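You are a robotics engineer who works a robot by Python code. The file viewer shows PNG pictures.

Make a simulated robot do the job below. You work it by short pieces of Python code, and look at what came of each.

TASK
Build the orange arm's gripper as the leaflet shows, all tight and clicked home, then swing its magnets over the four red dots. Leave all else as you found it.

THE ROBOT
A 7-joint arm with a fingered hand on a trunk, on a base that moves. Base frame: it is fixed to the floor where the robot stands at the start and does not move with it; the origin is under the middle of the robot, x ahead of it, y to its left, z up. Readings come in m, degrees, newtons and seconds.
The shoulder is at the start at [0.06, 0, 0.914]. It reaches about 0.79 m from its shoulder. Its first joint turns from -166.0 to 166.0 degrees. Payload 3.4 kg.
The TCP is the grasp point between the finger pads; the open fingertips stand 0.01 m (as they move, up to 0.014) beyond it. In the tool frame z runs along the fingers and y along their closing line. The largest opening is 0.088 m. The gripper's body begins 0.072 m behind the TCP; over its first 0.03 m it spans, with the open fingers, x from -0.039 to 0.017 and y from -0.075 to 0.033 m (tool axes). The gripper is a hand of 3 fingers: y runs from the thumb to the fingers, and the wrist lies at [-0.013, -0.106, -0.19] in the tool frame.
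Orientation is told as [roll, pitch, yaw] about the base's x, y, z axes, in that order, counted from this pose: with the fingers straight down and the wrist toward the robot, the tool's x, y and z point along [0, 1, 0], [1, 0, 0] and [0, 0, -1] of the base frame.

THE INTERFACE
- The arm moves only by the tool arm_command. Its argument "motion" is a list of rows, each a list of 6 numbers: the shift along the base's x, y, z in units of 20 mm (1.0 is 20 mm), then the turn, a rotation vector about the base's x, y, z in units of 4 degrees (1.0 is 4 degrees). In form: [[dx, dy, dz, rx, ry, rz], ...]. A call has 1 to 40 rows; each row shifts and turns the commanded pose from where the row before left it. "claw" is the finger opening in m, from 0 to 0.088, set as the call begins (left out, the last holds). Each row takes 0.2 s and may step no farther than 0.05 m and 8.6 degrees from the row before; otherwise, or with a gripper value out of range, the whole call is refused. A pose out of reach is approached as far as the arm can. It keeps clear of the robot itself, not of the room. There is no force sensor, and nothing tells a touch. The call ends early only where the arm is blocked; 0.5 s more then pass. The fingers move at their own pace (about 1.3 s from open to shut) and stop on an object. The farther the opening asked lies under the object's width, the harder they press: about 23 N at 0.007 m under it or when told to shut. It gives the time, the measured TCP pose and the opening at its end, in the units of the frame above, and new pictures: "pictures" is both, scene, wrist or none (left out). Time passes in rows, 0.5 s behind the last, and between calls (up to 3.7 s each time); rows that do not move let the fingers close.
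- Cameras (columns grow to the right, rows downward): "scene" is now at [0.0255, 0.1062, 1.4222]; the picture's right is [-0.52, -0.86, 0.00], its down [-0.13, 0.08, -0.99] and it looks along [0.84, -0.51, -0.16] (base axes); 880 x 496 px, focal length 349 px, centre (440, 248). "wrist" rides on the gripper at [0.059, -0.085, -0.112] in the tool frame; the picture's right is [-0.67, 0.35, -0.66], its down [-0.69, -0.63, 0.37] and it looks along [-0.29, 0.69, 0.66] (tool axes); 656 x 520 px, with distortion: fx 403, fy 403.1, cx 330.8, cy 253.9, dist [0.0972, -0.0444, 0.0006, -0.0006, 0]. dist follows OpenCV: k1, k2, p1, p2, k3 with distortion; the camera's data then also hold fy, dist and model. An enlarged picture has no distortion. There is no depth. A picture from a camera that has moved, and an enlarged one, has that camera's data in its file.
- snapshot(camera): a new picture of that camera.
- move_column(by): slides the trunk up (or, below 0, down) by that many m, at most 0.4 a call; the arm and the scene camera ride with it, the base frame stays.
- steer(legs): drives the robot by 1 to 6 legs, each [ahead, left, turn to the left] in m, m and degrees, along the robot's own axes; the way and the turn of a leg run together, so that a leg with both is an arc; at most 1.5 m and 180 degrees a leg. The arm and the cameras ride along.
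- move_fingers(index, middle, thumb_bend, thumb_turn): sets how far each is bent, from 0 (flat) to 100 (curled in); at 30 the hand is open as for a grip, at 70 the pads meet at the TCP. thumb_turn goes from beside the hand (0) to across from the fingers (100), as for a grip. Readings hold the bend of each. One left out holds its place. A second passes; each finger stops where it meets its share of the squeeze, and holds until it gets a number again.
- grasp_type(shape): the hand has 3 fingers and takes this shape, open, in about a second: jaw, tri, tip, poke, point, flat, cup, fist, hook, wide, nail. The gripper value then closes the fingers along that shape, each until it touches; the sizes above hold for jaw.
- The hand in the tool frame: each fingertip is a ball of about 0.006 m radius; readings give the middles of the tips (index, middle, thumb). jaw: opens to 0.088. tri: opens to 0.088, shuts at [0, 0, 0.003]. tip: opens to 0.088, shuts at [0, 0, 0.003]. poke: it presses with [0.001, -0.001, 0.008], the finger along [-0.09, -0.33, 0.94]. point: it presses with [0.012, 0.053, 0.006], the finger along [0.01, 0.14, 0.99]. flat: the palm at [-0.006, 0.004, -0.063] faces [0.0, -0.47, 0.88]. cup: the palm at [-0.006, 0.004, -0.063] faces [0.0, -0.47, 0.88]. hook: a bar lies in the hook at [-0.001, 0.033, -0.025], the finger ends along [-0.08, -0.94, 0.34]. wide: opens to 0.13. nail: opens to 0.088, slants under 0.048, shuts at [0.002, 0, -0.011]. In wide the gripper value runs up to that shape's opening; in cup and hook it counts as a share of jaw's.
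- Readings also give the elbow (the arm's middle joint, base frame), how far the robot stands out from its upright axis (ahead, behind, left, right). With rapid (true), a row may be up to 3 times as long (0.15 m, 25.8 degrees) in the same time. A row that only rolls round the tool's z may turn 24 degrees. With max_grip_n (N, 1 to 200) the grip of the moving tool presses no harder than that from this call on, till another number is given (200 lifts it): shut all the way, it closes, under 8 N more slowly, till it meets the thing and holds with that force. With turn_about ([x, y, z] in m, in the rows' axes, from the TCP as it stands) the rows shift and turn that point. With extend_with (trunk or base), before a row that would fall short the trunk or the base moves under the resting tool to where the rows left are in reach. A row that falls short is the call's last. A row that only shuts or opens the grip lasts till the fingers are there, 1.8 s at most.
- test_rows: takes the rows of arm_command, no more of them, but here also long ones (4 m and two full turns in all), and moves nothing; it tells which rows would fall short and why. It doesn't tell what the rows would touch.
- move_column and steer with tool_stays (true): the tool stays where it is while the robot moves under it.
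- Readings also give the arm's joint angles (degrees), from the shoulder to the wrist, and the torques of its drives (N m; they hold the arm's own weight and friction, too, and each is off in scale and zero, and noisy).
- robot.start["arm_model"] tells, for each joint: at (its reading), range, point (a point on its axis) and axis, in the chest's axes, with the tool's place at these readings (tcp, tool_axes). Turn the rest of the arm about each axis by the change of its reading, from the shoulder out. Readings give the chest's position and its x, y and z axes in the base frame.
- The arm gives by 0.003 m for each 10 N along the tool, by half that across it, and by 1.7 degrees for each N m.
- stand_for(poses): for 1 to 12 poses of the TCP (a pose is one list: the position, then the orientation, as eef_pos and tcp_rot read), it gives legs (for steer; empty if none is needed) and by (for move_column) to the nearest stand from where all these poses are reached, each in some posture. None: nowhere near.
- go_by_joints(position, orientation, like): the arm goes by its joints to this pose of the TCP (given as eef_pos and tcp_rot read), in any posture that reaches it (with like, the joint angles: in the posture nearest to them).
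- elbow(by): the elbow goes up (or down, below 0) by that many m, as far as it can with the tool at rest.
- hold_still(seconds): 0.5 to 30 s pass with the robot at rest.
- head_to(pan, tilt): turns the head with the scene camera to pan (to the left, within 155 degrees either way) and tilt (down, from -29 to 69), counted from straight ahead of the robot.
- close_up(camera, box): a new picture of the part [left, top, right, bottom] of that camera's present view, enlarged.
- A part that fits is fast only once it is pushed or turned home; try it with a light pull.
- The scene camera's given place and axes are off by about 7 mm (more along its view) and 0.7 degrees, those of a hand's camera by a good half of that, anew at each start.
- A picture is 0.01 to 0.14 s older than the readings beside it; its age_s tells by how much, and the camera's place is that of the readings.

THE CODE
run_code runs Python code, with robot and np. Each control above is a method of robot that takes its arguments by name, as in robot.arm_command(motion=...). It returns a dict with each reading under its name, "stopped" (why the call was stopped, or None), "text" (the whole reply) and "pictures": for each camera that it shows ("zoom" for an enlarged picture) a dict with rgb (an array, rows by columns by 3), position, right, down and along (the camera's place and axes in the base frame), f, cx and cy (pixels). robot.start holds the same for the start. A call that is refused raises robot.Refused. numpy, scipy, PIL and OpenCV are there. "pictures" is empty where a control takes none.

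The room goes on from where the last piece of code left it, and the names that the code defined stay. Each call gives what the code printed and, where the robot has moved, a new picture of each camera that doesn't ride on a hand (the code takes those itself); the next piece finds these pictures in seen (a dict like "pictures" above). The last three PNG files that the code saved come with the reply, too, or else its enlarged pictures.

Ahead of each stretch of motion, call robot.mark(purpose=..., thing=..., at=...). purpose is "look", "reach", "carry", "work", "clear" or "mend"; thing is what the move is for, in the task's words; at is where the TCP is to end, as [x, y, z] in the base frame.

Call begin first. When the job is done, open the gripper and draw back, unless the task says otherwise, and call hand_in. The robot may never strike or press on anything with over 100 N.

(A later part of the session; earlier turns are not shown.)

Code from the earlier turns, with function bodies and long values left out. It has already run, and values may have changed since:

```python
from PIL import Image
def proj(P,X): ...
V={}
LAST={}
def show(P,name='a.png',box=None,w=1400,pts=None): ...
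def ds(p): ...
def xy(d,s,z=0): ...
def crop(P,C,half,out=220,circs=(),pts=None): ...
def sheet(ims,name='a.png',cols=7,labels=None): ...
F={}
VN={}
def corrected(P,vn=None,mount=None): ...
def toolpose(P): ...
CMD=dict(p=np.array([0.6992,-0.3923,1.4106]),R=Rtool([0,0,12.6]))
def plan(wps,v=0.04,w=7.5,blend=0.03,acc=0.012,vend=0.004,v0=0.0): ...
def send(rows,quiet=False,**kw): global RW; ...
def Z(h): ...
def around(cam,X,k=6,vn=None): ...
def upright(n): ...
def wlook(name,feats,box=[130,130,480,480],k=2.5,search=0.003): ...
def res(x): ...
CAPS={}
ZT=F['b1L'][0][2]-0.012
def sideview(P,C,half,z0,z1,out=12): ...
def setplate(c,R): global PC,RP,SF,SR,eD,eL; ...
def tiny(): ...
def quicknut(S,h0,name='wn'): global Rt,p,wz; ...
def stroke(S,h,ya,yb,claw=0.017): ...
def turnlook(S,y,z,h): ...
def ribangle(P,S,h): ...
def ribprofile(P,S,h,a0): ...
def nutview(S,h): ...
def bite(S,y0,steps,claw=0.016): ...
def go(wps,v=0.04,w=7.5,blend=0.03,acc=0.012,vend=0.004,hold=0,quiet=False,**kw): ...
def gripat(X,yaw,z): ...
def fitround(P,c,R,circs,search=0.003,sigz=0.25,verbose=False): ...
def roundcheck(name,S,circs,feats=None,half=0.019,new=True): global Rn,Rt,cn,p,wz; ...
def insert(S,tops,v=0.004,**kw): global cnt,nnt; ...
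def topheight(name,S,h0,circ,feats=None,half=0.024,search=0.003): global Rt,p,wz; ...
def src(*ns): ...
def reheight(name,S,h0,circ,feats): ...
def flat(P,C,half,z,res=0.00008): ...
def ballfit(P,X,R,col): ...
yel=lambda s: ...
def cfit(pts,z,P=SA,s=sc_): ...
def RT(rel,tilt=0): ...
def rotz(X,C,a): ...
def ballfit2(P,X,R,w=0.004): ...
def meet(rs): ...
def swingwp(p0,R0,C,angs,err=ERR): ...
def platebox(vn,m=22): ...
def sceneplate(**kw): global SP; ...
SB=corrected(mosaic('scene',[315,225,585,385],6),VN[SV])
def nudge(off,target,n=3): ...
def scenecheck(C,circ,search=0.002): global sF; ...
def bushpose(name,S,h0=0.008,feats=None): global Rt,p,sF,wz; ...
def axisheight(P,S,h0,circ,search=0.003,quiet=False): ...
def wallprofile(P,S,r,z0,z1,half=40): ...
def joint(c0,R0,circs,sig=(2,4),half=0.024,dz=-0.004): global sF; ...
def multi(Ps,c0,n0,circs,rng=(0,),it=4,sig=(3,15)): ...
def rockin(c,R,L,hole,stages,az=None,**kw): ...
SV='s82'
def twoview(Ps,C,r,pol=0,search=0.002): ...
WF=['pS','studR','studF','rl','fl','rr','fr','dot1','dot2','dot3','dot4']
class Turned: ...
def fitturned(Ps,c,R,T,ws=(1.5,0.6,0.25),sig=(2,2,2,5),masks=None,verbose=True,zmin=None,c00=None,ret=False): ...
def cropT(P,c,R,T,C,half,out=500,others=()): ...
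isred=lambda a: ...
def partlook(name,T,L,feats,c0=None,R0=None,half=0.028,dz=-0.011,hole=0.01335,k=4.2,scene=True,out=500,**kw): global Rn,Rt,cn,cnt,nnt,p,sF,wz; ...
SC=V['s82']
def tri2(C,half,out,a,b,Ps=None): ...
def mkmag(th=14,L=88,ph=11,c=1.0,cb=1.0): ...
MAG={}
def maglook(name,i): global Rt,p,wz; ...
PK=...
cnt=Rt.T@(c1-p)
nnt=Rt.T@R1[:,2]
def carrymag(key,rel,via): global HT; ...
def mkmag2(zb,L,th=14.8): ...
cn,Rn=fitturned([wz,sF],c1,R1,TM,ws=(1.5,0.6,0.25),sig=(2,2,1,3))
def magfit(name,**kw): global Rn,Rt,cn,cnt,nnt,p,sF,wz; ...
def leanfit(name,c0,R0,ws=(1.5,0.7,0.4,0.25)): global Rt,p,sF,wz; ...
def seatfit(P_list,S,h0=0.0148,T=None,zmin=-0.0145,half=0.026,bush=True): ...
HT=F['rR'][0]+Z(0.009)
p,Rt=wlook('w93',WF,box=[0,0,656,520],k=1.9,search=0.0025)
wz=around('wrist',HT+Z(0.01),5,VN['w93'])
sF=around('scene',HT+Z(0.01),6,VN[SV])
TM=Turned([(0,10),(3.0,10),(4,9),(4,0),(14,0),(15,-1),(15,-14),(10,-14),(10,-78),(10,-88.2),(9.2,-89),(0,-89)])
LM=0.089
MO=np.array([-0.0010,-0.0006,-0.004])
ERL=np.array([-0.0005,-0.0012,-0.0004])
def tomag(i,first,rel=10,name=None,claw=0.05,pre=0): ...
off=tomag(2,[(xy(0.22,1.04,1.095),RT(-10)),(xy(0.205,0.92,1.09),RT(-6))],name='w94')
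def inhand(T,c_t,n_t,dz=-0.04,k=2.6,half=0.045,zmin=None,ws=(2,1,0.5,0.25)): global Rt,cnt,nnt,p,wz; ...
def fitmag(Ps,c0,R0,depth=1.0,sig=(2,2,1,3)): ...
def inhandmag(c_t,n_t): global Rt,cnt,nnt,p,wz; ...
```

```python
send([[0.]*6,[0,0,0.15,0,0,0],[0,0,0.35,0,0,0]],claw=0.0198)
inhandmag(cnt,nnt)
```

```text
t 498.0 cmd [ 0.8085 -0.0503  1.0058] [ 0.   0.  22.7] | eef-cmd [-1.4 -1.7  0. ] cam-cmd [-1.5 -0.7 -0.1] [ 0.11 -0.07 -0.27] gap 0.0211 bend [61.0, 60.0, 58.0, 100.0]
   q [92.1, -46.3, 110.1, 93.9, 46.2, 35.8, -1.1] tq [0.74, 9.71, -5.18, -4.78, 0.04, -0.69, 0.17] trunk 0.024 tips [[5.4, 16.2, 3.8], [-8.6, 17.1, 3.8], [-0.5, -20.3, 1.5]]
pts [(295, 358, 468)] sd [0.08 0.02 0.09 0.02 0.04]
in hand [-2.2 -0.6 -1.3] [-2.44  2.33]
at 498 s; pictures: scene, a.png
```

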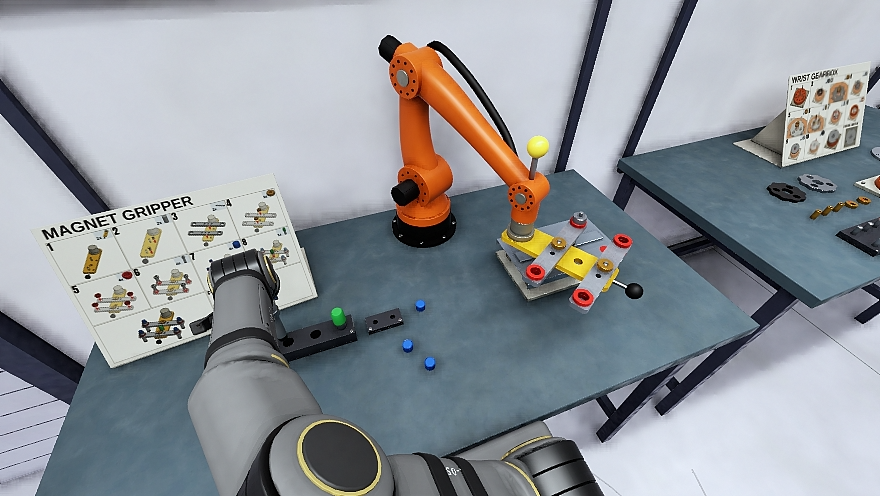

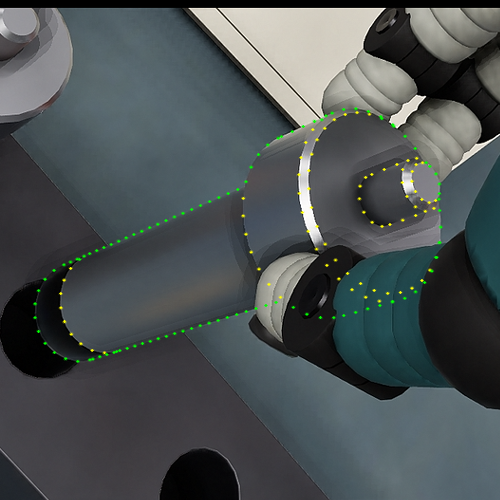

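```python
ER=np.array([-0.0009,-0.0016,-0.0005])
carrymag('fR',-12,[np.r_[CMD['p'][:2],1.075],(xy(0.255,0.70,1.135),RT(0)),(xy(0.205,0.90,1.14),RT(-8)),(xy(0.215,1.06,1.14),RT(-12))])
def magfit(name,feats=None):
    global p,Rt,cn,Rn,wz,sF,cnt,nnt
    p,Rt=wlook(name,feats or WF,box=[0,0,656,520],k=1.9,search=0.0025)
    c0=p+Rt@cnt;R0=upright(Rt@nnt).T;out_=c0[2]-HT[2];mid=c0-Z(min(out_,LM)/2-0.003)
    wz=around('wrist',mid,2.6,VN.get(name));sF=around('scene',mid,5,VN[SV])
    c0,R0=fitmag([wz],c0,R0,out_-0.001)
    cn,Rn=fitturned([wz,sF],c0,R0,TM,ws=(1.2,0.6,0.25),sig=(1,1,1,1),zmin=-(out_-0.001));cnt=Rt.T@(cn-p);nnt=Rt.T@Rn[:,2]
    l=min(LM,cn[2]-HT[2]);B=cn-l*Rn[:,2]-HT
    print('top',((cn-HT)*1e3).round(2),'tilt',np.degrees(Rn[:2,2]).round(2),'tip/at bore',(B*1e3).round(2),'wrist only',((c0-l*R0[:,2]-HT)*1e3).round(2),'in tool',(cnt*1e3).round(1),np.degrees(nnt[:2]).round(1))
    hf=max(0.03,min(out_,0.1)*0.5+0.01)
    sheet([cropT(P,cn,Rn,TM,mid,hf*f_,480,[(HT,0.011)]) for P,f_ in ((wz,0.85),(sF,1.05))],'a.png',2);return B
B=magfit('w95')
```

```text
t 504.3 cmd [ 0.8806 -0.7748  1.1138] [-2.4 -2.3  0.7] | eef-cmd [-2.  -1.7  0.4] cam-cmd [-0.3 -2.5  0.5] [-0.07 -0.22 -0.  ] gap 0.021 bend [60.0, 60.0, 59.0, 100.0]
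   q [71.7, 29.8, 18.3, 68.4, 20.9, 54.7, -54.8] tq [0.99, -12.15, 1.29, -6.09, 0.53, -0.52, 0.18] trunk 0.024 tips [[5.4, 16.2, 3.8], [-8.6, 17.1, 3.8], [-0.4, -21.5, 2.9]]
w95 noise [-1.12  0.05 -0.36  0.05  0.04  0.03] res {'rr': 0.06, 'fr': 0.05, 'dot2': 0.13}
w95 true-cmd [-1.49 -2.28  0.03] [-0.02 -0.19  0.03]
pts [(321, 370, 470)] sd [0.09 0.05 0.1  0.02 0.04]
pts [(312, 377, 470), (170, 271, 304)] sd [0.06 0.04 0.07 0.02 0.03]
top [-0.92 -0.67 93.85] tilt [-1.24 -1.21] tip/at bore [1.01 1.22 4.89] wrist only [1.12 1.17 4.68] in tool [-2.1 -0.9 -0.6] [-3.7  1.3]
at 504 s; pictures: scene, a.png
```

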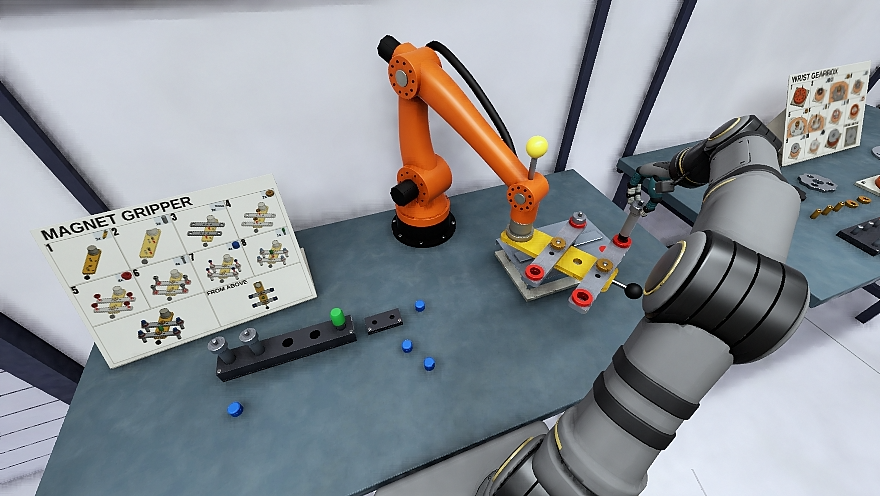

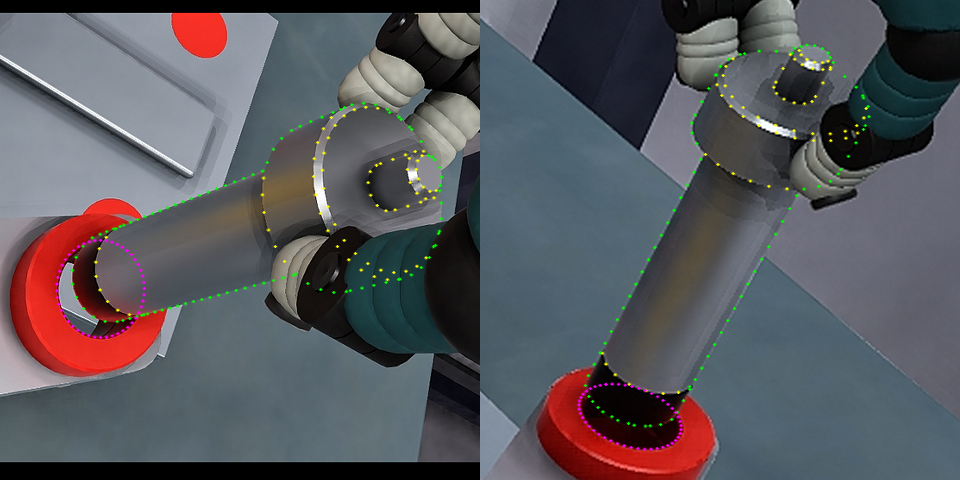

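```python
insert(HT,[LM+0.0025,LM-0.025],v=0.005)
B=magfit('w96')
```

```text
t 506.4 cmd [ 0.8815 -0.7742  1.0838] [-3.6 -1.1  0.8] | eef-cmd [-2.2 -1.9 -0.6] cam-cmd [-2.1 -2.7 -1.7] [-0.14 -0.43  0.07] gap 0.021 bend [61.0, 61.0, 60.0, 100.0]
   q [71.1, 30.1, 18.1, 73.2, 20.4, 49.6, -56.6] tq [0.32, -10.22, 0.81, -5.92, 0.21, -0.32, 0.23] trunk 0.024 tips [[4.6, 16.0, 2.7], [-8.7, 16.0, 3.5], [0.2, -15.5, 2.1]]
w96 noise [0.69 0.59 0.96 0.08 0.03 0.03] res {'rr': 0.1, 'fr': 0.04, 'dot2': 0.15}
w96 true-cmd [-1.39 -1.88 -0.87] [-0.06 -0.4   0.1 ]
pts [(44, 88, 359)] sd [0.17 0.12 0.2  0.16 0.19]
pts [(54, 101, 357), (40, 79, 201)] sd [0.13 0.1  0.17 0.16 0.16]
top [-1.52  0.12 63.76] tilt [-2.7  -6.62] tip/at bore [1.48 7.48 0.5 ] wrist only [0.64 6.54 0.11] in tool [-2.4 -2.5 -1.4] [-10.2  -1.3]
at 506 s; pictures: scene, a.png
```

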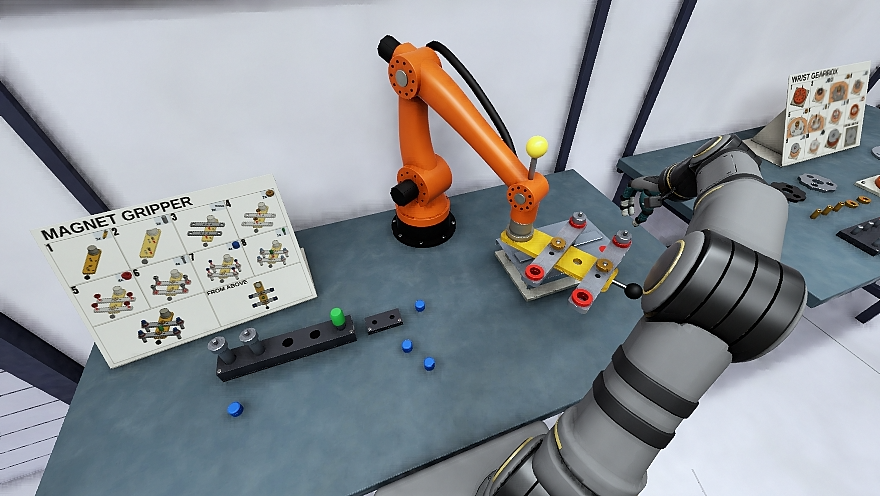

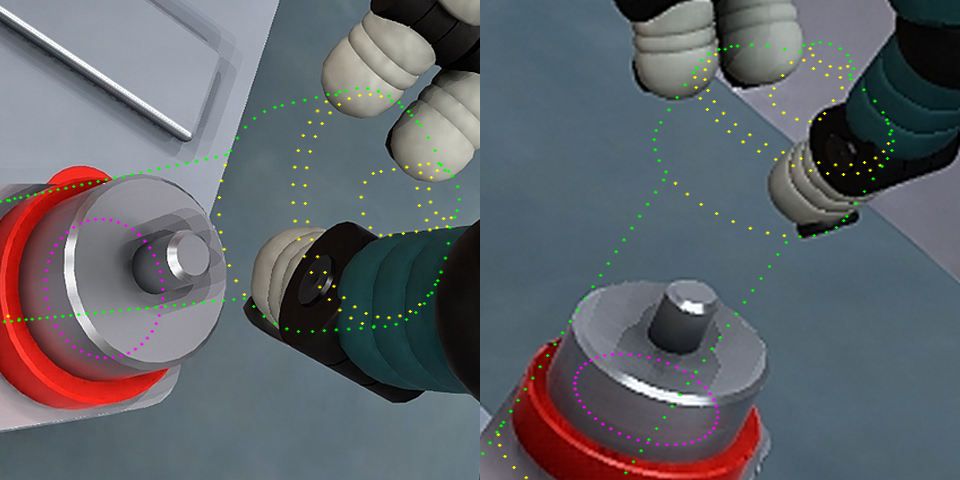

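```python
wz=around('wrist',HT+Z(0.01),5,VN['w96']);sF=around('scene',HT+Z(0.01),6,VN[SV])
cM,RM=seatfit([wz,sF],HT,h0=0.014,zmin=-0.0141)
MO=np.array([-0.0012,-0.0003,-0.007]);ERL=np.array([-0.0012,-0.0016,0.0])
off=tomag(3,[(xy(0.21,1.05,1.09),RT(-10)),(xy(0.205,0.92,1.09),RT(-6))],name='w97',rel=14)
```

```text
pts [(277, 307, 321), (92, 112, 119)] sd [0.04 0.03 0.07 0.08 0.07]
top [ 0.16  0.51 13.45] [ 0.1 -0.1]
pts [(165, 169, 425), (54, 71, 126)] sd [0.05 0.04 0.12 0.13 0.14]
bush [ 0.1   0.24 -0.35] [ 0.1 -0.1]
t 512.2 cmd [0.7961 0.0034 0.9479] [ 0.   0.  26.7] | eef-cmd [-1.1 -2.3 -0.4] cam-cmd [-0.1 -2.  -0.3] [-0.13 -0.34 -0.18] gap 0.0484 bend [48.0, 47.0, 50.0, 100.0]
   q [95.6, -56.2, 117.2, 86.6, 52.7, 32.4, -1.2] tq [0.64, 11.15, -5.08, -3.42, 0.01, -0.57, 0.18] trunk 0.024 tips [[5.1, 30.0, 2.7], [-9.8, 30.8, 3.6], [-0.3, -33.1, 2.3]]
w97 noise [-1.06  0.61 -0.28  0.02  0.03  0.02] res {'sc4': 0.02}
w97 true-cmd [-1.19 -1.29 -0.62] [-0.11 -0.3  -0.16]
pts [(292, 331, 350)] sd [0.06 0.01 0.06 0.03 0.07]
shift [ 0.6  0.3 -0.9] in tool [-1.5  0.2 -7.1]
at 512 s; pictures: scene, a.png
```

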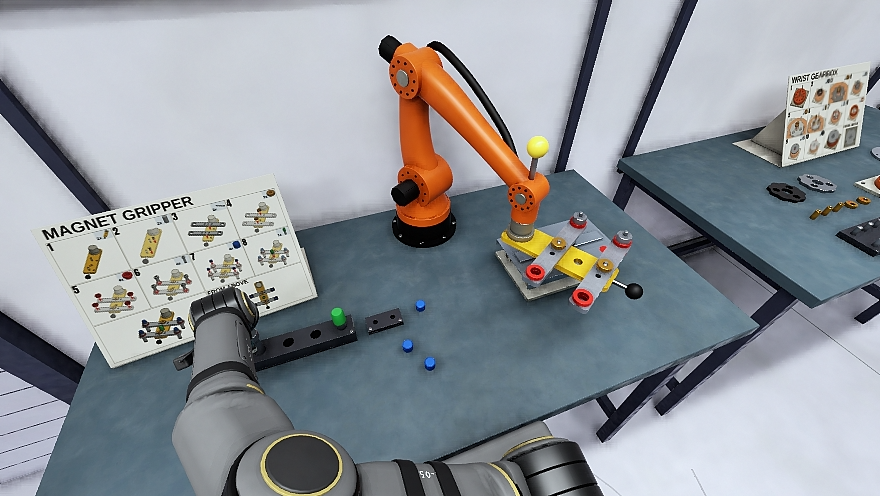

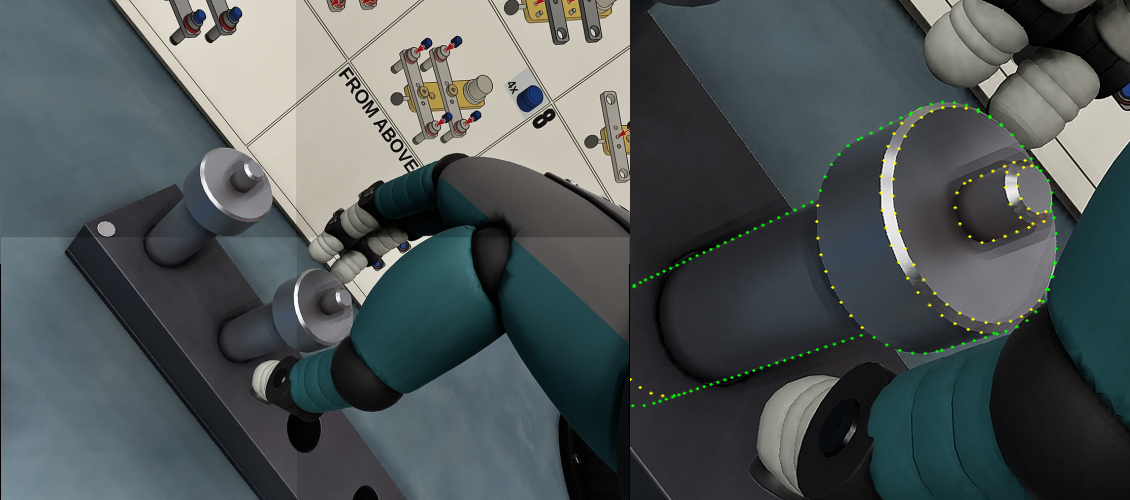

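```python
send([[0.]*6]*3,claw=0.019)
if LAST['finger_gap']>0.026: send([[0.]*6]*2)
robot.mark(purpose='carry',thing='third magnet',at=[float(x) for x in F['rL'][0]+Z(0.019)])
go([CMD['p']+Z(0.05)],v=0.012,acc=0.004,vend=0.008)
inhandmag(off,np.array([0,0,-1.]))
```

```text
t 514.0 cmd [0.7961 0.0034 0.9479] [ 0.   0.  26.7] | eef-cmd [-1.2 -2.4 -0.7] cam-cmd [-0.1 -2.1 -0.6] [-0.17 -0.33 -0.18] gap 0.0224 bend [60.0, 59.0, 59.0, 100.0]
   q [95.6, -56.2, 117.2, 86.6, 52.7, 32.4, -1.2] tq [0.8, 10.52, -5.21, -3.86, 0.05, -0.53, 0.21] trunk 0.024 tips [[5.9, 17.0, 2.8], [-9.1, 17.6, 3.2], [0.3, -18.3, 1.4]]
t 515.8 cmd [0.7961 0.0034 0.9979] [ 0.   0.  26.7] | eef-cmd [-1.9 -0.7 -2.6] cam-cmd [-1.9 -1.4 -0.5] [-0.1  -0.35 -0.12] gap 0.0224 bend [61.0, 60.0, 59.0, 100.0]
   q [93.6, -53.1, 112.0, 84.3, 49.0, 38.9, 1.0] tq [0.68, 10.77, -5.83, -4.43, 0.09, -0.73, 0.22] trunk 0.024 tips [[4.9, 15.7, 2.8], [-10.4, 17.3, 3.7], [0.0, -18.0, 1.9]]
pts [(296, 359, 473)] sd [0.1  0.02 0.1  0.02 0.04]
in hand [-2.3 -0.2 -6.5] [-1.6  -0.35]
at 516 s; pictures: scene, a.png
```

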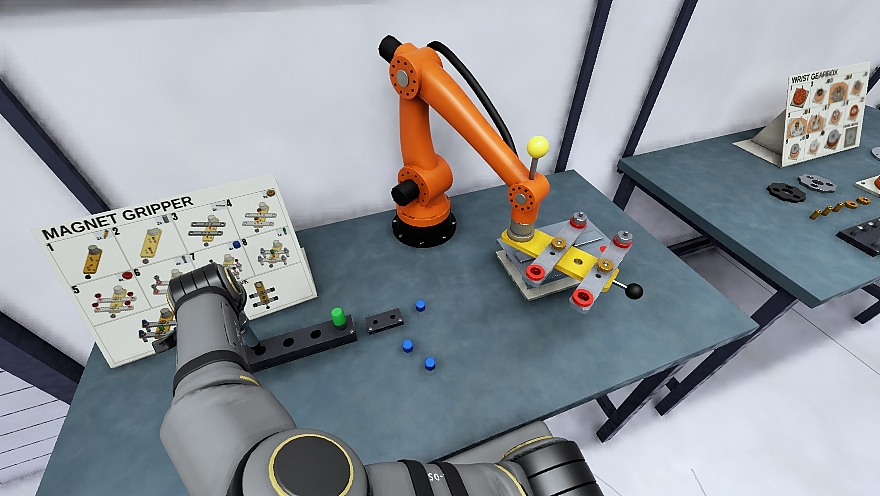

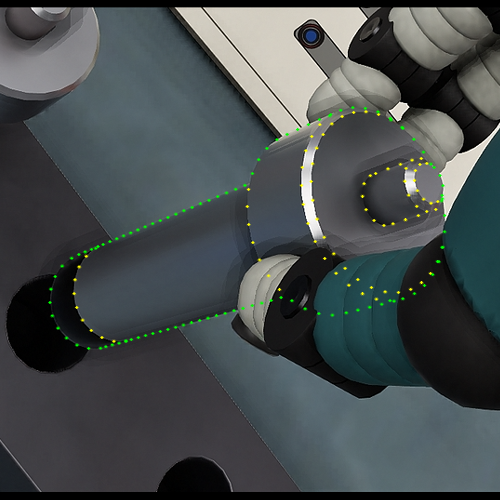

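```python
ER=np.array([-0.0012,-0.0016,-0.0003])
carrymag('rL',14,[np.r_[CMD['p'][:2],1.07],(xy(0.26,0.66,1.125),RT(14)),(xy(0.222,0.83,1.13),RT(14))])
B=magfit('w98')
```

```text
t 521.1 cmd [ 0.8185 -0.5595  1.1084] [-1.6  0.3 26.7] | eef-cmd [-1.6 -0.  -1.4] cam-cmd [-1.2 -0.9 -0.3] [-0.03 -0.23  0.03] gap 0.0224 bend [60.0, 59.0, 59.0, 100.0]
   q [62.8, -2.6, 17.9, 109.2, 37.7, 57.2, -75.9] tq [0.7, -6.28, -0.21, -5.97, 0.6, -0.22, 0.23] trunk 0.024 tips [[5.8, 16.9, 2.8], [-9.5, 17.7, 3.3], [-0.3, -18.1, 2.2]]
w98 noise [-0.36 -0.4  -0.16 -0.01  0.02 -0.02] res {'studR': 0.03, 'rl': 0.02}
w98 true-cmd [-1.61 -1.36 -0.49] [-0.04 -0.21  0.01]
pts [(317, 356, 470)] sd [0.09 0.02 0.09 0.02 0.04]
pts [(314, 356, 470), (199, 251, 292)] sd [0.06 0.01 0.06 0.02 0.03]
top [ 0.63  0.48 94.03] tilt [0.81 0.46] tip/at bore [-0.62 -0.24  5.04] wrist only [-0.72 -0.24  5.24] in tool [-2.6  0.9 -6.7] [-1.7  0.8]
at 521 s; pictures: scene, a.png
```

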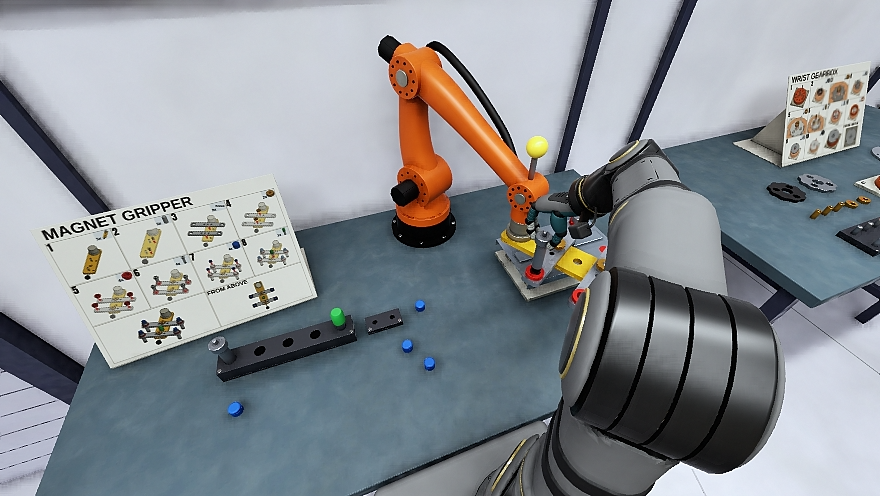

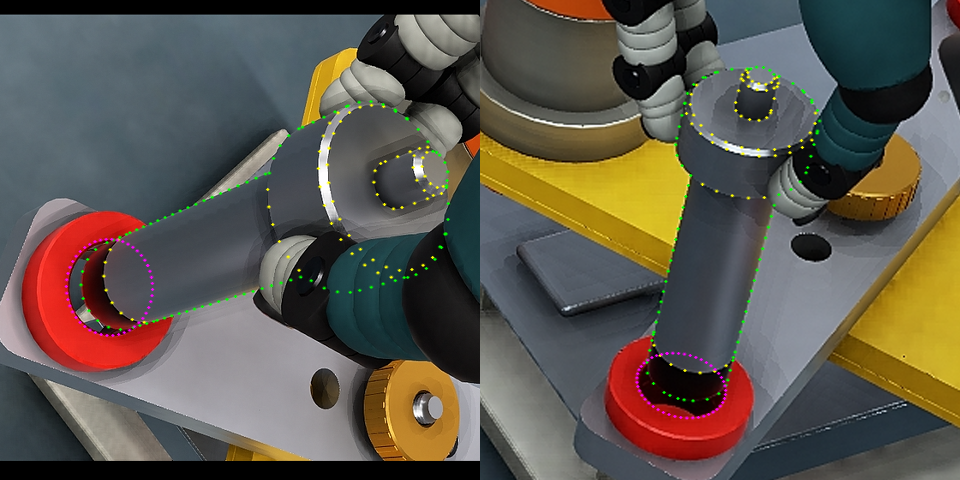

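```python
insert(HT,[LM+0.0025,LM-0.014],v=0.005)
B=magfit('w99')
if np.linalg.norm(B[:2])<0.0015 and abs(cn[2]-HT[2]-(LM-0.014))<0.002:
    insert(HT,[0.06,0.0172],v=0.010)
    B=magfit('w100')
```

```text
t 522.8 cmd [ 0.818  -0.5599  1.0894] [-1.5 -0.6 26.7] | eef-cmd [-1.8 -2.3  0.3] cam-cmd [-2.6 -1.4 -0.1] [-0.   -0.02  0.06] gap 0.0205 bend [61.0, 60.0, 61.0, 100.0]
   q [62.7, -1.9, 17.4, 112.2, 39.9, 54.4, -79.4] tq [0.78, -6.48, -0.13, -6.2, 0.55, -0.14, 0.23] trunk 0.024 tips [[5.5, 15.7, 2.4], [-8.6, 16.7, 2.9], [0.5, -15.6, 1.8]]
w99 noise [ 0.31 -0.02  0.04  0.   -0.01  0.  ] res {'studR': 0.04, 'rl': 0.05}
w99 true-cmd [-2.29 -1.41 -0.  ] [-0.   -0.03  0.06]
pts [(230, 271, 386)] sd [0.1  0.02 0.1  0.03 0.09]
pts [(230, 270, 387), (153, 192, 222)] sd [0.07 0.02 0.07 0.03 0.08]
top [-0.7   0.01 74.55] tilt [ 0.11 -0.45] tip/at bore [-0.85  0.59  0.  ] wrist only [-1.    0.61  0.21] in tool [-2.5  0.8 -5.7] [-2.   0.5]
t 525.4 cmd [ 0.8187 -0.56    1.032 ] [-2.  -0.5 26.7] | eef-cmd [-0.5 -0.9 -0.1] cam-cmd [-1.4 -1.  -0.5] [-0.07 -0.34  0.  ] gap 0.0209 bend [61.0, 60.0, 60.0, 100.0]
   q [61.6, 2.3, 17.1, 119.0, 44.6, 45.0, -88.1] tq [0.84, -6.86, 0.01, -5.86, 0.51, -0.02, 0.19] trunk 0.024 tips [[5.5, 15.7, 2.4], [-8.6, 16.7, 2.9], [0.2, -16.9, 2.2]]
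w100 noise [ 0.02 -0.21  0.2  -0.01 -0.01 -0.01] res {'studR': 0.01}
w100 true-cmd [-1.39 -1.27 -0.31] [-0.08 -0.35 -0.01]
pts [(70, 115, 284)] sd [0.16 0.03 0.16 0.17 0.17]
pts [(70, 122, 283), (16, 72, 120)] sd [0.15 0.03 0.15 0.18 0.18]
top [-2.34 -1.03 19.55] tilt [ 2.79 -5.05] tip/at bore [-3.29  0.69  0.1 ] wrist only [-4.37  0.59  1.03] in tool [-2.2 -2.5 -8.4] [-8.  1.]
at 525 s; pictures: scene, a.png
```

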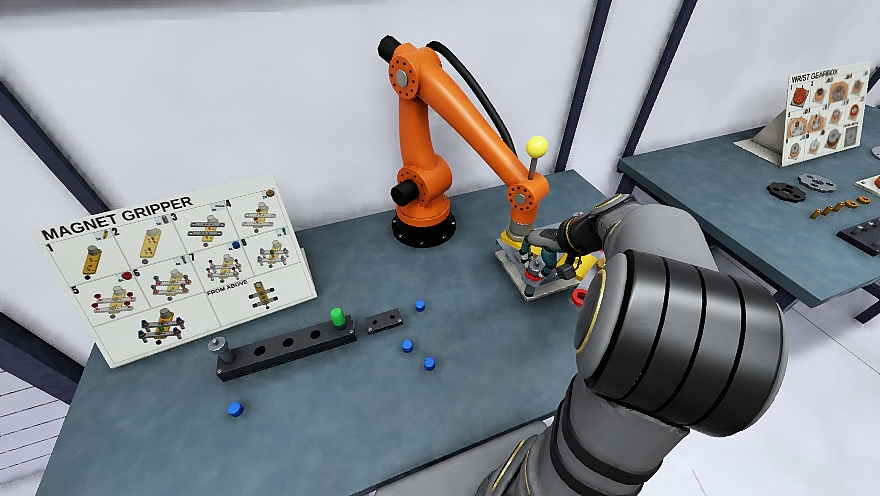

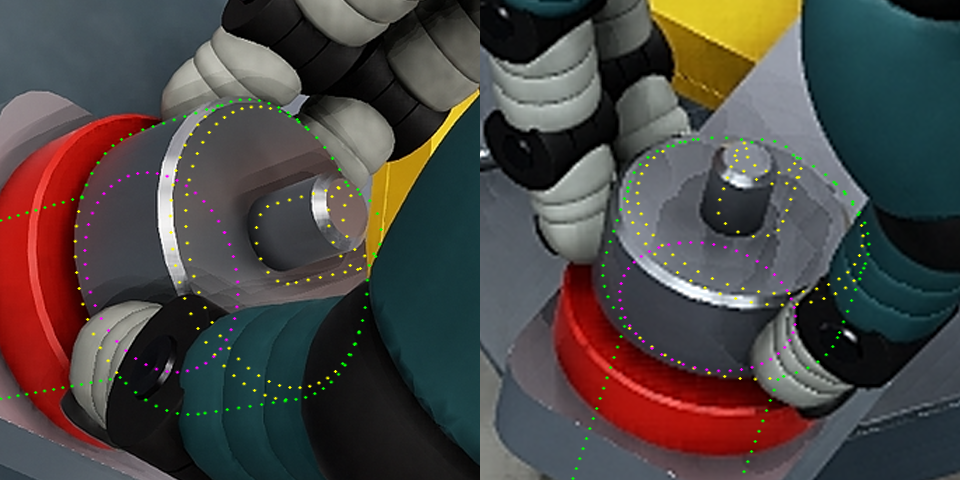

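```python
off=tomag(4,[CMD['p']+Z(0.045),(xy(0.225,0.83,1.08),RT(12))],name='w101',rel=18,pre=2)
sceneplate(keys=PK,mininl=0.6)
for k in('rR','fR','rL'):
    S_=F[k][0]+Z(0.009);c_,R_=fitturned([SP],S_+Z(0.014),np.eye(3),TM,ws=(2,1,0.5),sig=(0.15,0.15,3,0.3),zmin=-0.0135,verbose=False);print(k,((c_-S_)*1e3).round(2))
show(SP,'b.png',w=800)
```

```text
t 532.1 cmd [0.7846 0.0572 0.9478] [ 0.   0.  30.7] | eef-cmd [-2.3 -2.5  0. ] cam-cmd [-0.9 -2.4  0.4] [ 0.16 -0.02 -0.31] gap 0.0499 bend [47.0, 48.0, 47.0, 100.0]
   q [98.9, -61.3, 119.4, 73.2, 49.8, 37.1, 5.1] tq [0.38, 12.28, -4.9, -3.21, 0.01, -0.53, 0.16] trunk 0.024 tips [[5.2, 30.6, 4.2], [-8.7, 30.9, 3.2], [0.2, -32.2, 3.6]]
w101 noise [-0.97  0.87 -0.47  0.02  0.04  0.01] res {'sc4': 0.02}
w101 true-cmd [-1.89 -1.49 -0.09] [ 0.19  0.01 -0.29]
pts [(285, 327, 349)] sd [0.06 0.01 0.07 0.03 0.08]
shift [ 0.5  0.1 -1. ] in tool [-1.8  0.7 -6.5]
plate moved [-0.03  0.14 -0.04] total [ 105.6 -204. ] 30.26 {'pS': 0.07, 'studR': 0.09, 'studF': 0.05, 'rl': 0.03, 'fl': 0.04}
rR [-0.16 -0.26 13.81]
fR [ 0.23  0.24 13.52]
rL [-0.09 -0.2  14.1 ]
at 532 s; pictures: scene, a.png, b.png
```

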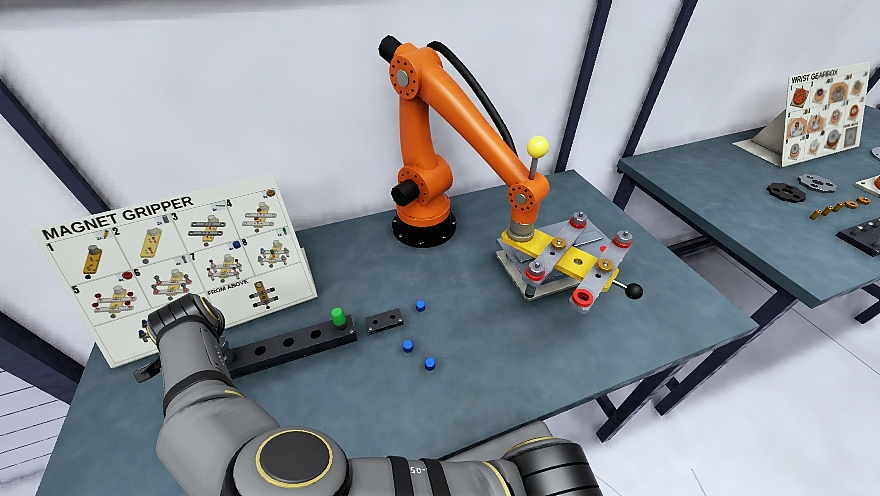

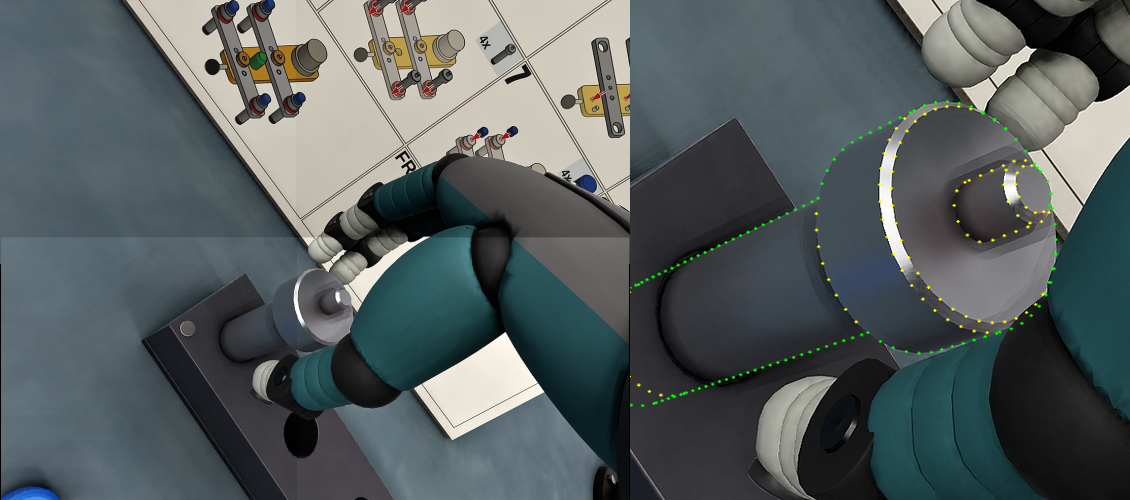

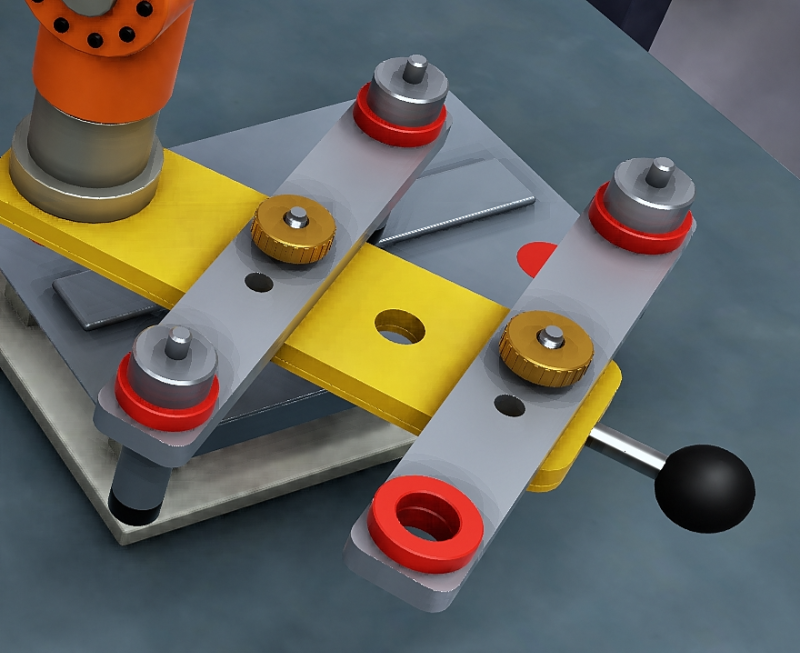

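```python
send(nudge(off,[-0.0011,0.0,-0.007],3),claw=0.019)
if LAST['finger_gap']>0.026: send([[0.]*6]*2)
robot.mark(purpose='carry',thing='fourth magnet',at=[float(x) for x in F['fL'][0]+Z(0.019)])
go([CMD['p']+Z(0.045)],v=0.012,acc=0.004,vend=0.008)
inhandmag(np.array([-0.0018,0,-0.0068]),np.array([0,0,-1.]))
if cnt[2]<-0.005 and abs(cnt[0]+0.002)<0.0018:
    carrymag('fL',14,[np.r_[CMD['p'][:2],1.065],(xy(0.25,0.66,1.12),RT(14)),(xy(0.155,0.86,1.13),RT(14))])
    B=magfit('w102')
```

```text
t 533.2 cmd [0.7855 0.057  0.9473] [ 0.   0.  30.7] | eef-cmd [-1.9 -1.4 -1.1] cam-cmd [-3.2 -2.6 -0.3] [ 0.09  0.11 -0.53] gap 0.0238 bend [61.0, 61.0, 58.0, 100.0]
   q [98.9, -61.4, 119.5, 73.3, 49.8, 37.0, 5.0] tq [0.82, 12.11, -5.26, -3.63, 0.07, -0.66, 0.17] trunk 0.024 tips [[4.9, 16.0, 3.2], [-10.0, 16.8, 2.7], [-0.8, -18.6, 2.2]]
t 535.0 cmd [0.7855 0.057  0.9923] [ 0.   0.  30.7] | eef-cmd [-2.6 -1.4 -0.2] cam-cmd [-2.3 -1.8 -0.6] [ 0.02 -0.05 -0.29] gap 0.0204 bend [61.0, 61.0, 58.0, 100.0]
   q [98.5, -58.3, 116.1, 70.8, 47.6, 42.6, 6.0] tq [0.37, 12.74, -5.4, -4.04, -0.01, -0.74, 0.21] trunk 0.024 tips [[4.9, 16.0, 3.2], [-9.3, 16.1, 3.0], [-0.8, -18.6, 2.2]]
pts [(291, 354, 471)] sd [0.1  0.01 0.11 0.02 0.04]
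in hand [-1.9 -0.7 -7.2] [-0.72 -0.16]
t 540.9 cmd [ 0.7466 -0.6258  1.1077] [-0.7  0.2 26.7] | eef-cmd [-1.6 -1.1 -0.6] cam-cmd [-1.1 -2.6 -0.1] [-0.12  0.02 -0.17] gap 0.0219 bend [61.0, 61.0, 58.0, 100.0]
   q [59.9, -4.3, -1.8, 111.2, 38.6, 67.3, -89.4] tq [0.63, -5.55, -0.35, -5.89, 0.69, -0.12, 0.15] trunk 0.024 tips [[4.5, 15.8, 4.1], [-9.3, 16.1, 3.0], [-0.3, -19.7, 2.0]]
w102 noise [ 0.03  0.91 -0.53  0.04  0.01  0.02] res {'studF': 0.04, 'fl': 0.03}
w102 true-cmd [-1.11 -1.56 -0.64] [-0.08  0.03 -0.15]
pts [(329, 367, 474)] sd [0.09 0.01 0.09 0.02 0.04]
pts [(328, 360, 474), (202, 260, 289)] sd [0.05 0.01 0.05 0.02 0.03]
top [-0.28  0.08 93.66] tilt [0.2  0.91] tip/at bore [-0.59 -1.33  4.67] wrist only [-0.55 -1.34  4.59] in tool [-1.7 -1.  -7.2] [-0.1  0.4]
at 541 s; pictures: scene, a.png
```

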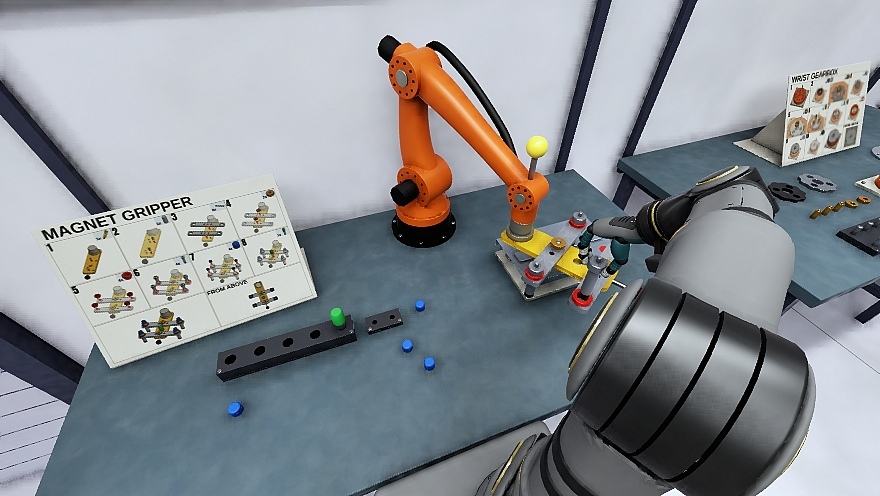

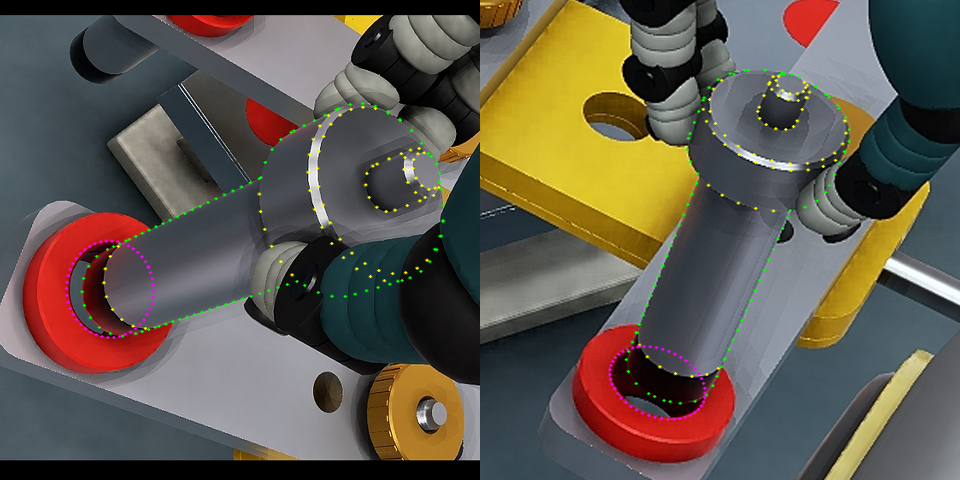

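```python
insert(HT,[LM+0.0025,LM-0.014],v=0.005)
B=magfit('w103')
if np.linalg.norm(B[:2])<0.0015 and abs(cn[2]-HT[2]-(LM-0.014))<0.002:
    insert(HT,[0.06,0.0178],v=0.010)
CAPS['cap1']=xy(0.213,0.294,0.879)
ims=[crop(P,CAPS[k]-Z(0.008),0.02,300) for P in (SB,SC) for k in ('cap1','cap2','cap3','cap4')]+[crop(V['w71'],CAPS[k]-Z(0.008),0.02,300) for k in ('cap2','cap3','cap4')]+[crop(V['w75'],CAPS['cap4']-Z(0.008),0.02,300)]
sheet(ims,'b.png',4)
```

```text
t 542.7 cmd [ 0.7469 -0.6257  1.0891] [ 0.  -0.4 26.7] | eef-cmd [-2.8 -2.3 -0.5] cam-cmd [-3.5 -0.5  0.3] [-0.07 -0.06 -0.1 ] gap 0.0187 bend [63.0, 62.0, 60.0, 100.0]
   q [59.9, -3.0, -2.4, 113.5, 40.2, 65.6, -92.2] tq [0.83, -6.38, -0.27, -5.66, 0.6, 0.0, 0.22] trunk 0.024 tips [[5.6, 13.9, 2.1], [-8.7, 14.7, 4.5], [-1.0, -17.7, 1.8]]
w103 noise [ 0.18 -0.75 -0.06 -0.02 -0.   -0.03] res {'studF': 0.1, 'fl': 0.12}
w103 true-cmd [-3.28 -1.34  0.22] [-0.08 -0.06 -0.12]
pts [(132, 198, 389)] sd [0.15 0.02 0.15 0.04 0.15]
pts [(127, 202, 389), (95, 145, 226)] sd [0.09 0.02 0.09 0.04 0.11]
top [-2.48 -1.09 75.47] tilt [-1.28 -1.4 ] tip/at bore [-0.79  0.75  0.04] wrist only [-0.82  0.74  0.56] in tool [-2.7 -1.9 -6.8] [-0.8 -1.3]
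t 545.3 cmd [ 0.7493 -0.6248  1.0312] [-0.7  1.4 26.7] | eef-cmd [-3.2 -3.1  9. ] cam-cmd [-2.7 -1.7 10.2] [-0.68  0.02 -0.24] gap 0.0214 bend [61.0, 60.0, 60.0, 100.0]
   q [58.4, 0.2, -2.0, 118.9, 41.1, 56.9, -96.5] tq [-0.23, 1.7, 0.43, 1.97, -1.04, -0.49, 0.01] trunk 0.024 tips [[4.2, 15.4, 3.2], [-10.1, 16.6, 4.4], [0.1, -16.5, 1.6]]
at 545 s; pictures: scene, a.png, b.png
```

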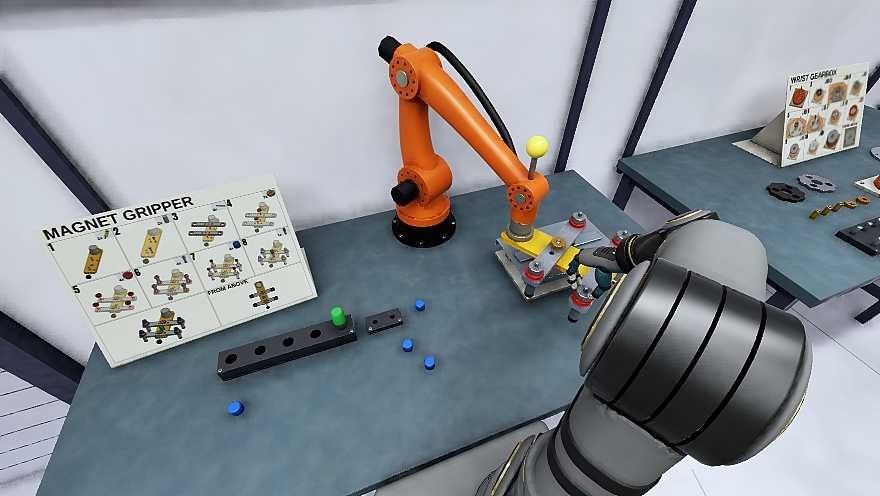

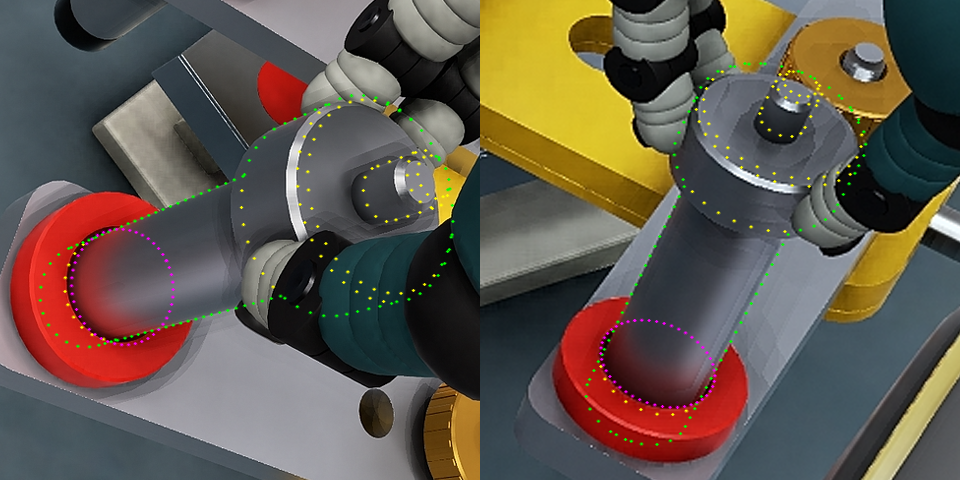

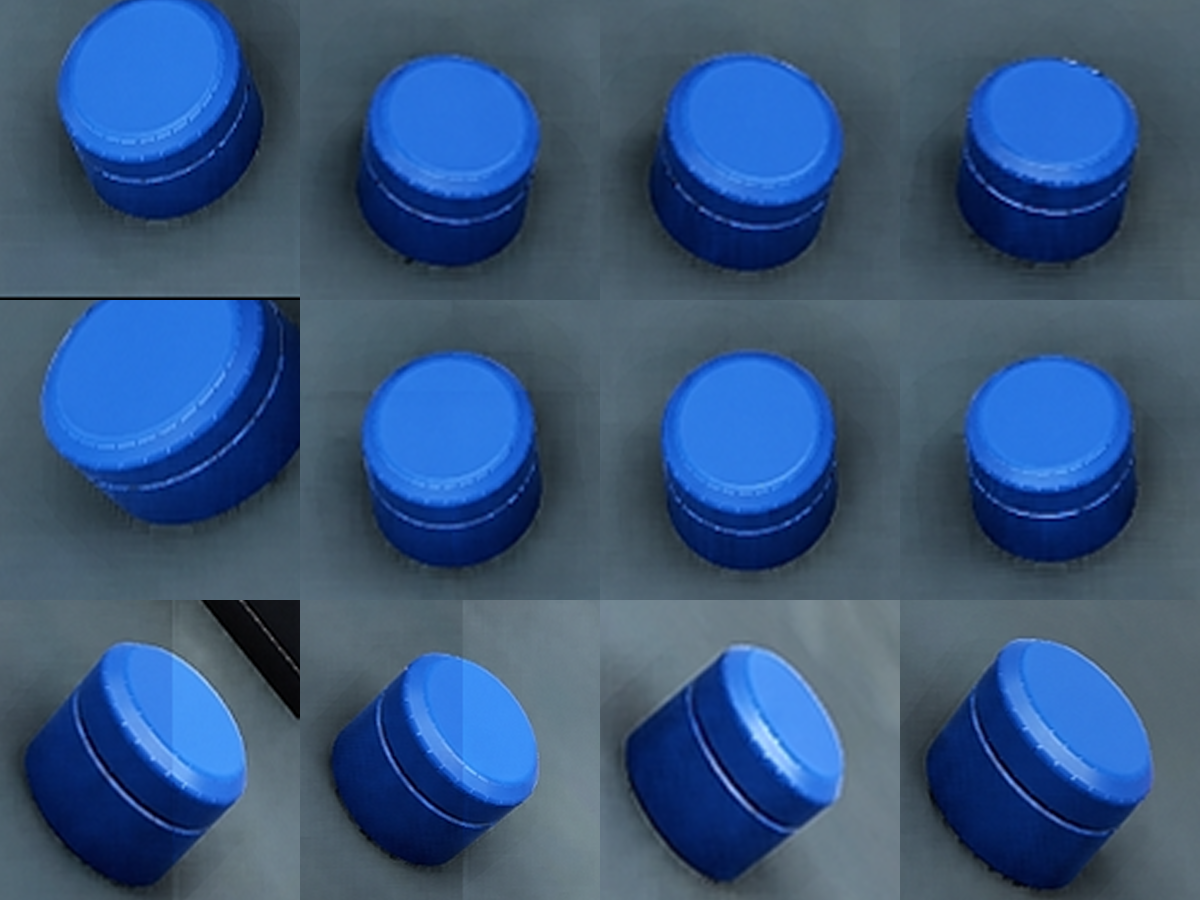

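```python
p,Rt=wlook('w104',WF,box=[0,0,656,520],k=1.9,search=0.0025)
wz=around('wrist',HT+Z(0.01),4,VN.get('w104'));sF=around('scene',HT+Z(0.01),6,VN[SV])
cM,RM=seatfit([wz,sF],HT,h0=0.014,zmin=-0.0141,half=0.032)
print((p-HT)*1e3)
```

```text
w104 noise [-0.71  0.21 -1.15  0.02  0.05 -0.01] res {'studF': 0.03}
w104 true-cmd [-3.51 -1.48  8.92] [-0.66  0.07 -0.25]
pts [(182, 216, 315), (61, 108, 130)] sd [0.06 0.01 0.07 0.09 0.1 ]
top [-0.38 -0.72 14.2 ] [-0.3  0.1]
pts [(156, 157, 423), (40, 59, 174)] sd [0.06 0.02 0.12 0.14 0.17]
bush [-0.4  -0.45  0.09] [-0.1 -0. ]
[ 0.1108  2.9874 19.502 ]
at 545 s; pictures: a.png
```

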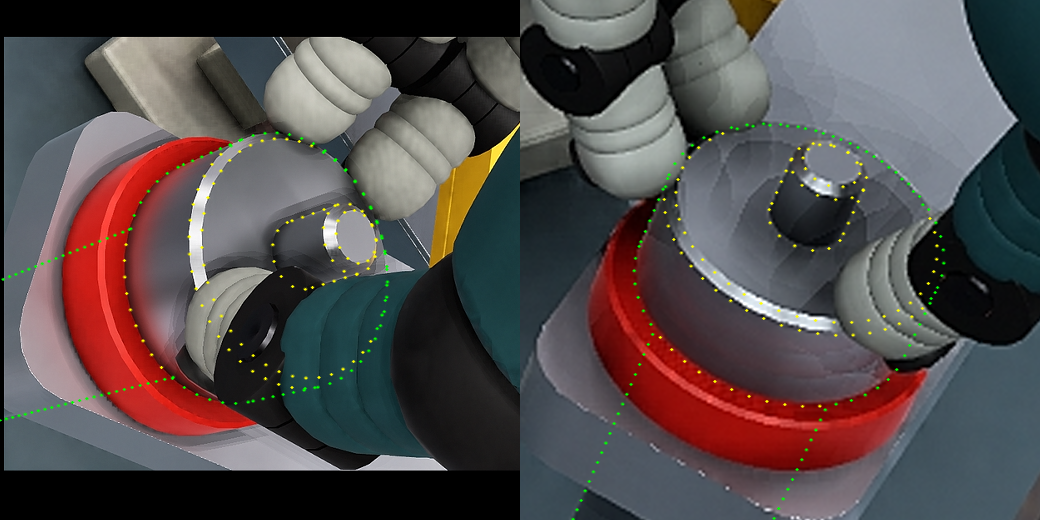

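```python
isblue=lambda a:(a[...,2]>1.45*a[...,1]+5)&(a[...,2]>2*a[...,0])
def mkcap(h,r,ct,cz): return Turned([(0,0),(r-ct,0),(r,-cz),(r,-h+0.5),(r-0.5,-h),(0,-h)],isblue)
for h,r,ct,cz in ((18,11,2,2),(19,11,2,2),(20,11,2,2),(19,11,1.5,2.5),(19,11.3,2,2),(18,11.3,2,2),(18,11,1.5,1.5),(17,11,2,2)):
    T_=mkcap(h,r,ct,cz);out=[]
    for k,Ps in (('cap3',[SB,SC,V['w71']]),('cap4',[SB,SC,V['w71'],V['w75']])):
        c_,R_,E=fitturned(Ps,np.r_[CAPS[k][:2],ZT+h*1e-3],np.eye(3),T_,ws=(2.5,1.5,0.8,0.5),sig=(3,3,3,0.2),verbose=False,ret=True)
        e=np.concatenate([((proj(P,c_+X@R_.T)-ee)*nr).sum(1)/ppm for P,X,nr,ee,ppm,_ in E]);out+=[ds(c_).round(4),round((c_[2]-ZT)*1e3-h,2),np.abs(e).mean().round(3),e.mean().round(3)]
    print(h,r,ct,cz,*out)
Q=V['w71'];im=sideview(Q,np.r_[c_[:2],0]*0+xy(*ds(CAPS['cap3'])[:2]),0.016,ZT-0.01,ZT+0.032,out=16);Image.fromarray(im).save('a.png')
```

```text
18 11 2 2 [0.1774 0.6643 0.8778] 0.04 0.147 0.043 [0.3219 0.6914 0.8778] 0.09 0.17 0.034
19 11 2 2 [0.1776 0.6643 0.878 ] -0.78 0.22 0.208 [0.3222 0.6914 0.8784] -0.39 0.28 0.26
20 11 2 2 [0.1776 0.6643 0.8792] -0.53 0.255 0.212 [0.3222 0.6914 0.8796] -0.15 0.228 0.157
19 11 1.5 2.5 [0.1774 0.6643 0.8783] -0.45 0.182 0.144 [0.3221 0.6914 0.8786] -0.18 0.261 0.219
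19 11.3 2 2 [0.1786 0.6647 0.8772] -1.52 0.322 0.268 [0.3229 0.6917 0.8782] -0.5 0.383 0.33
18 11.3 2 2 [0.1781 0.6645 0.8771] -0.64 0.34 0.286 [0.3226 0.6915 0.8775] -0.22 0.325 0.266
18 11 1.5 1.5 [0.1774 0.6643 0.8774] -0.35 0.158 0.111 [0.322  0.6914 0.8776] -0.12 0.187 0.129
17 11 2 2 [0.1771 0.6642 0.8779] 1.17 0.181 -0.019 [0.3222 0.6914 0.8767] -0.05 0.23 -0.067
at 545 s; pictures: a.png
```

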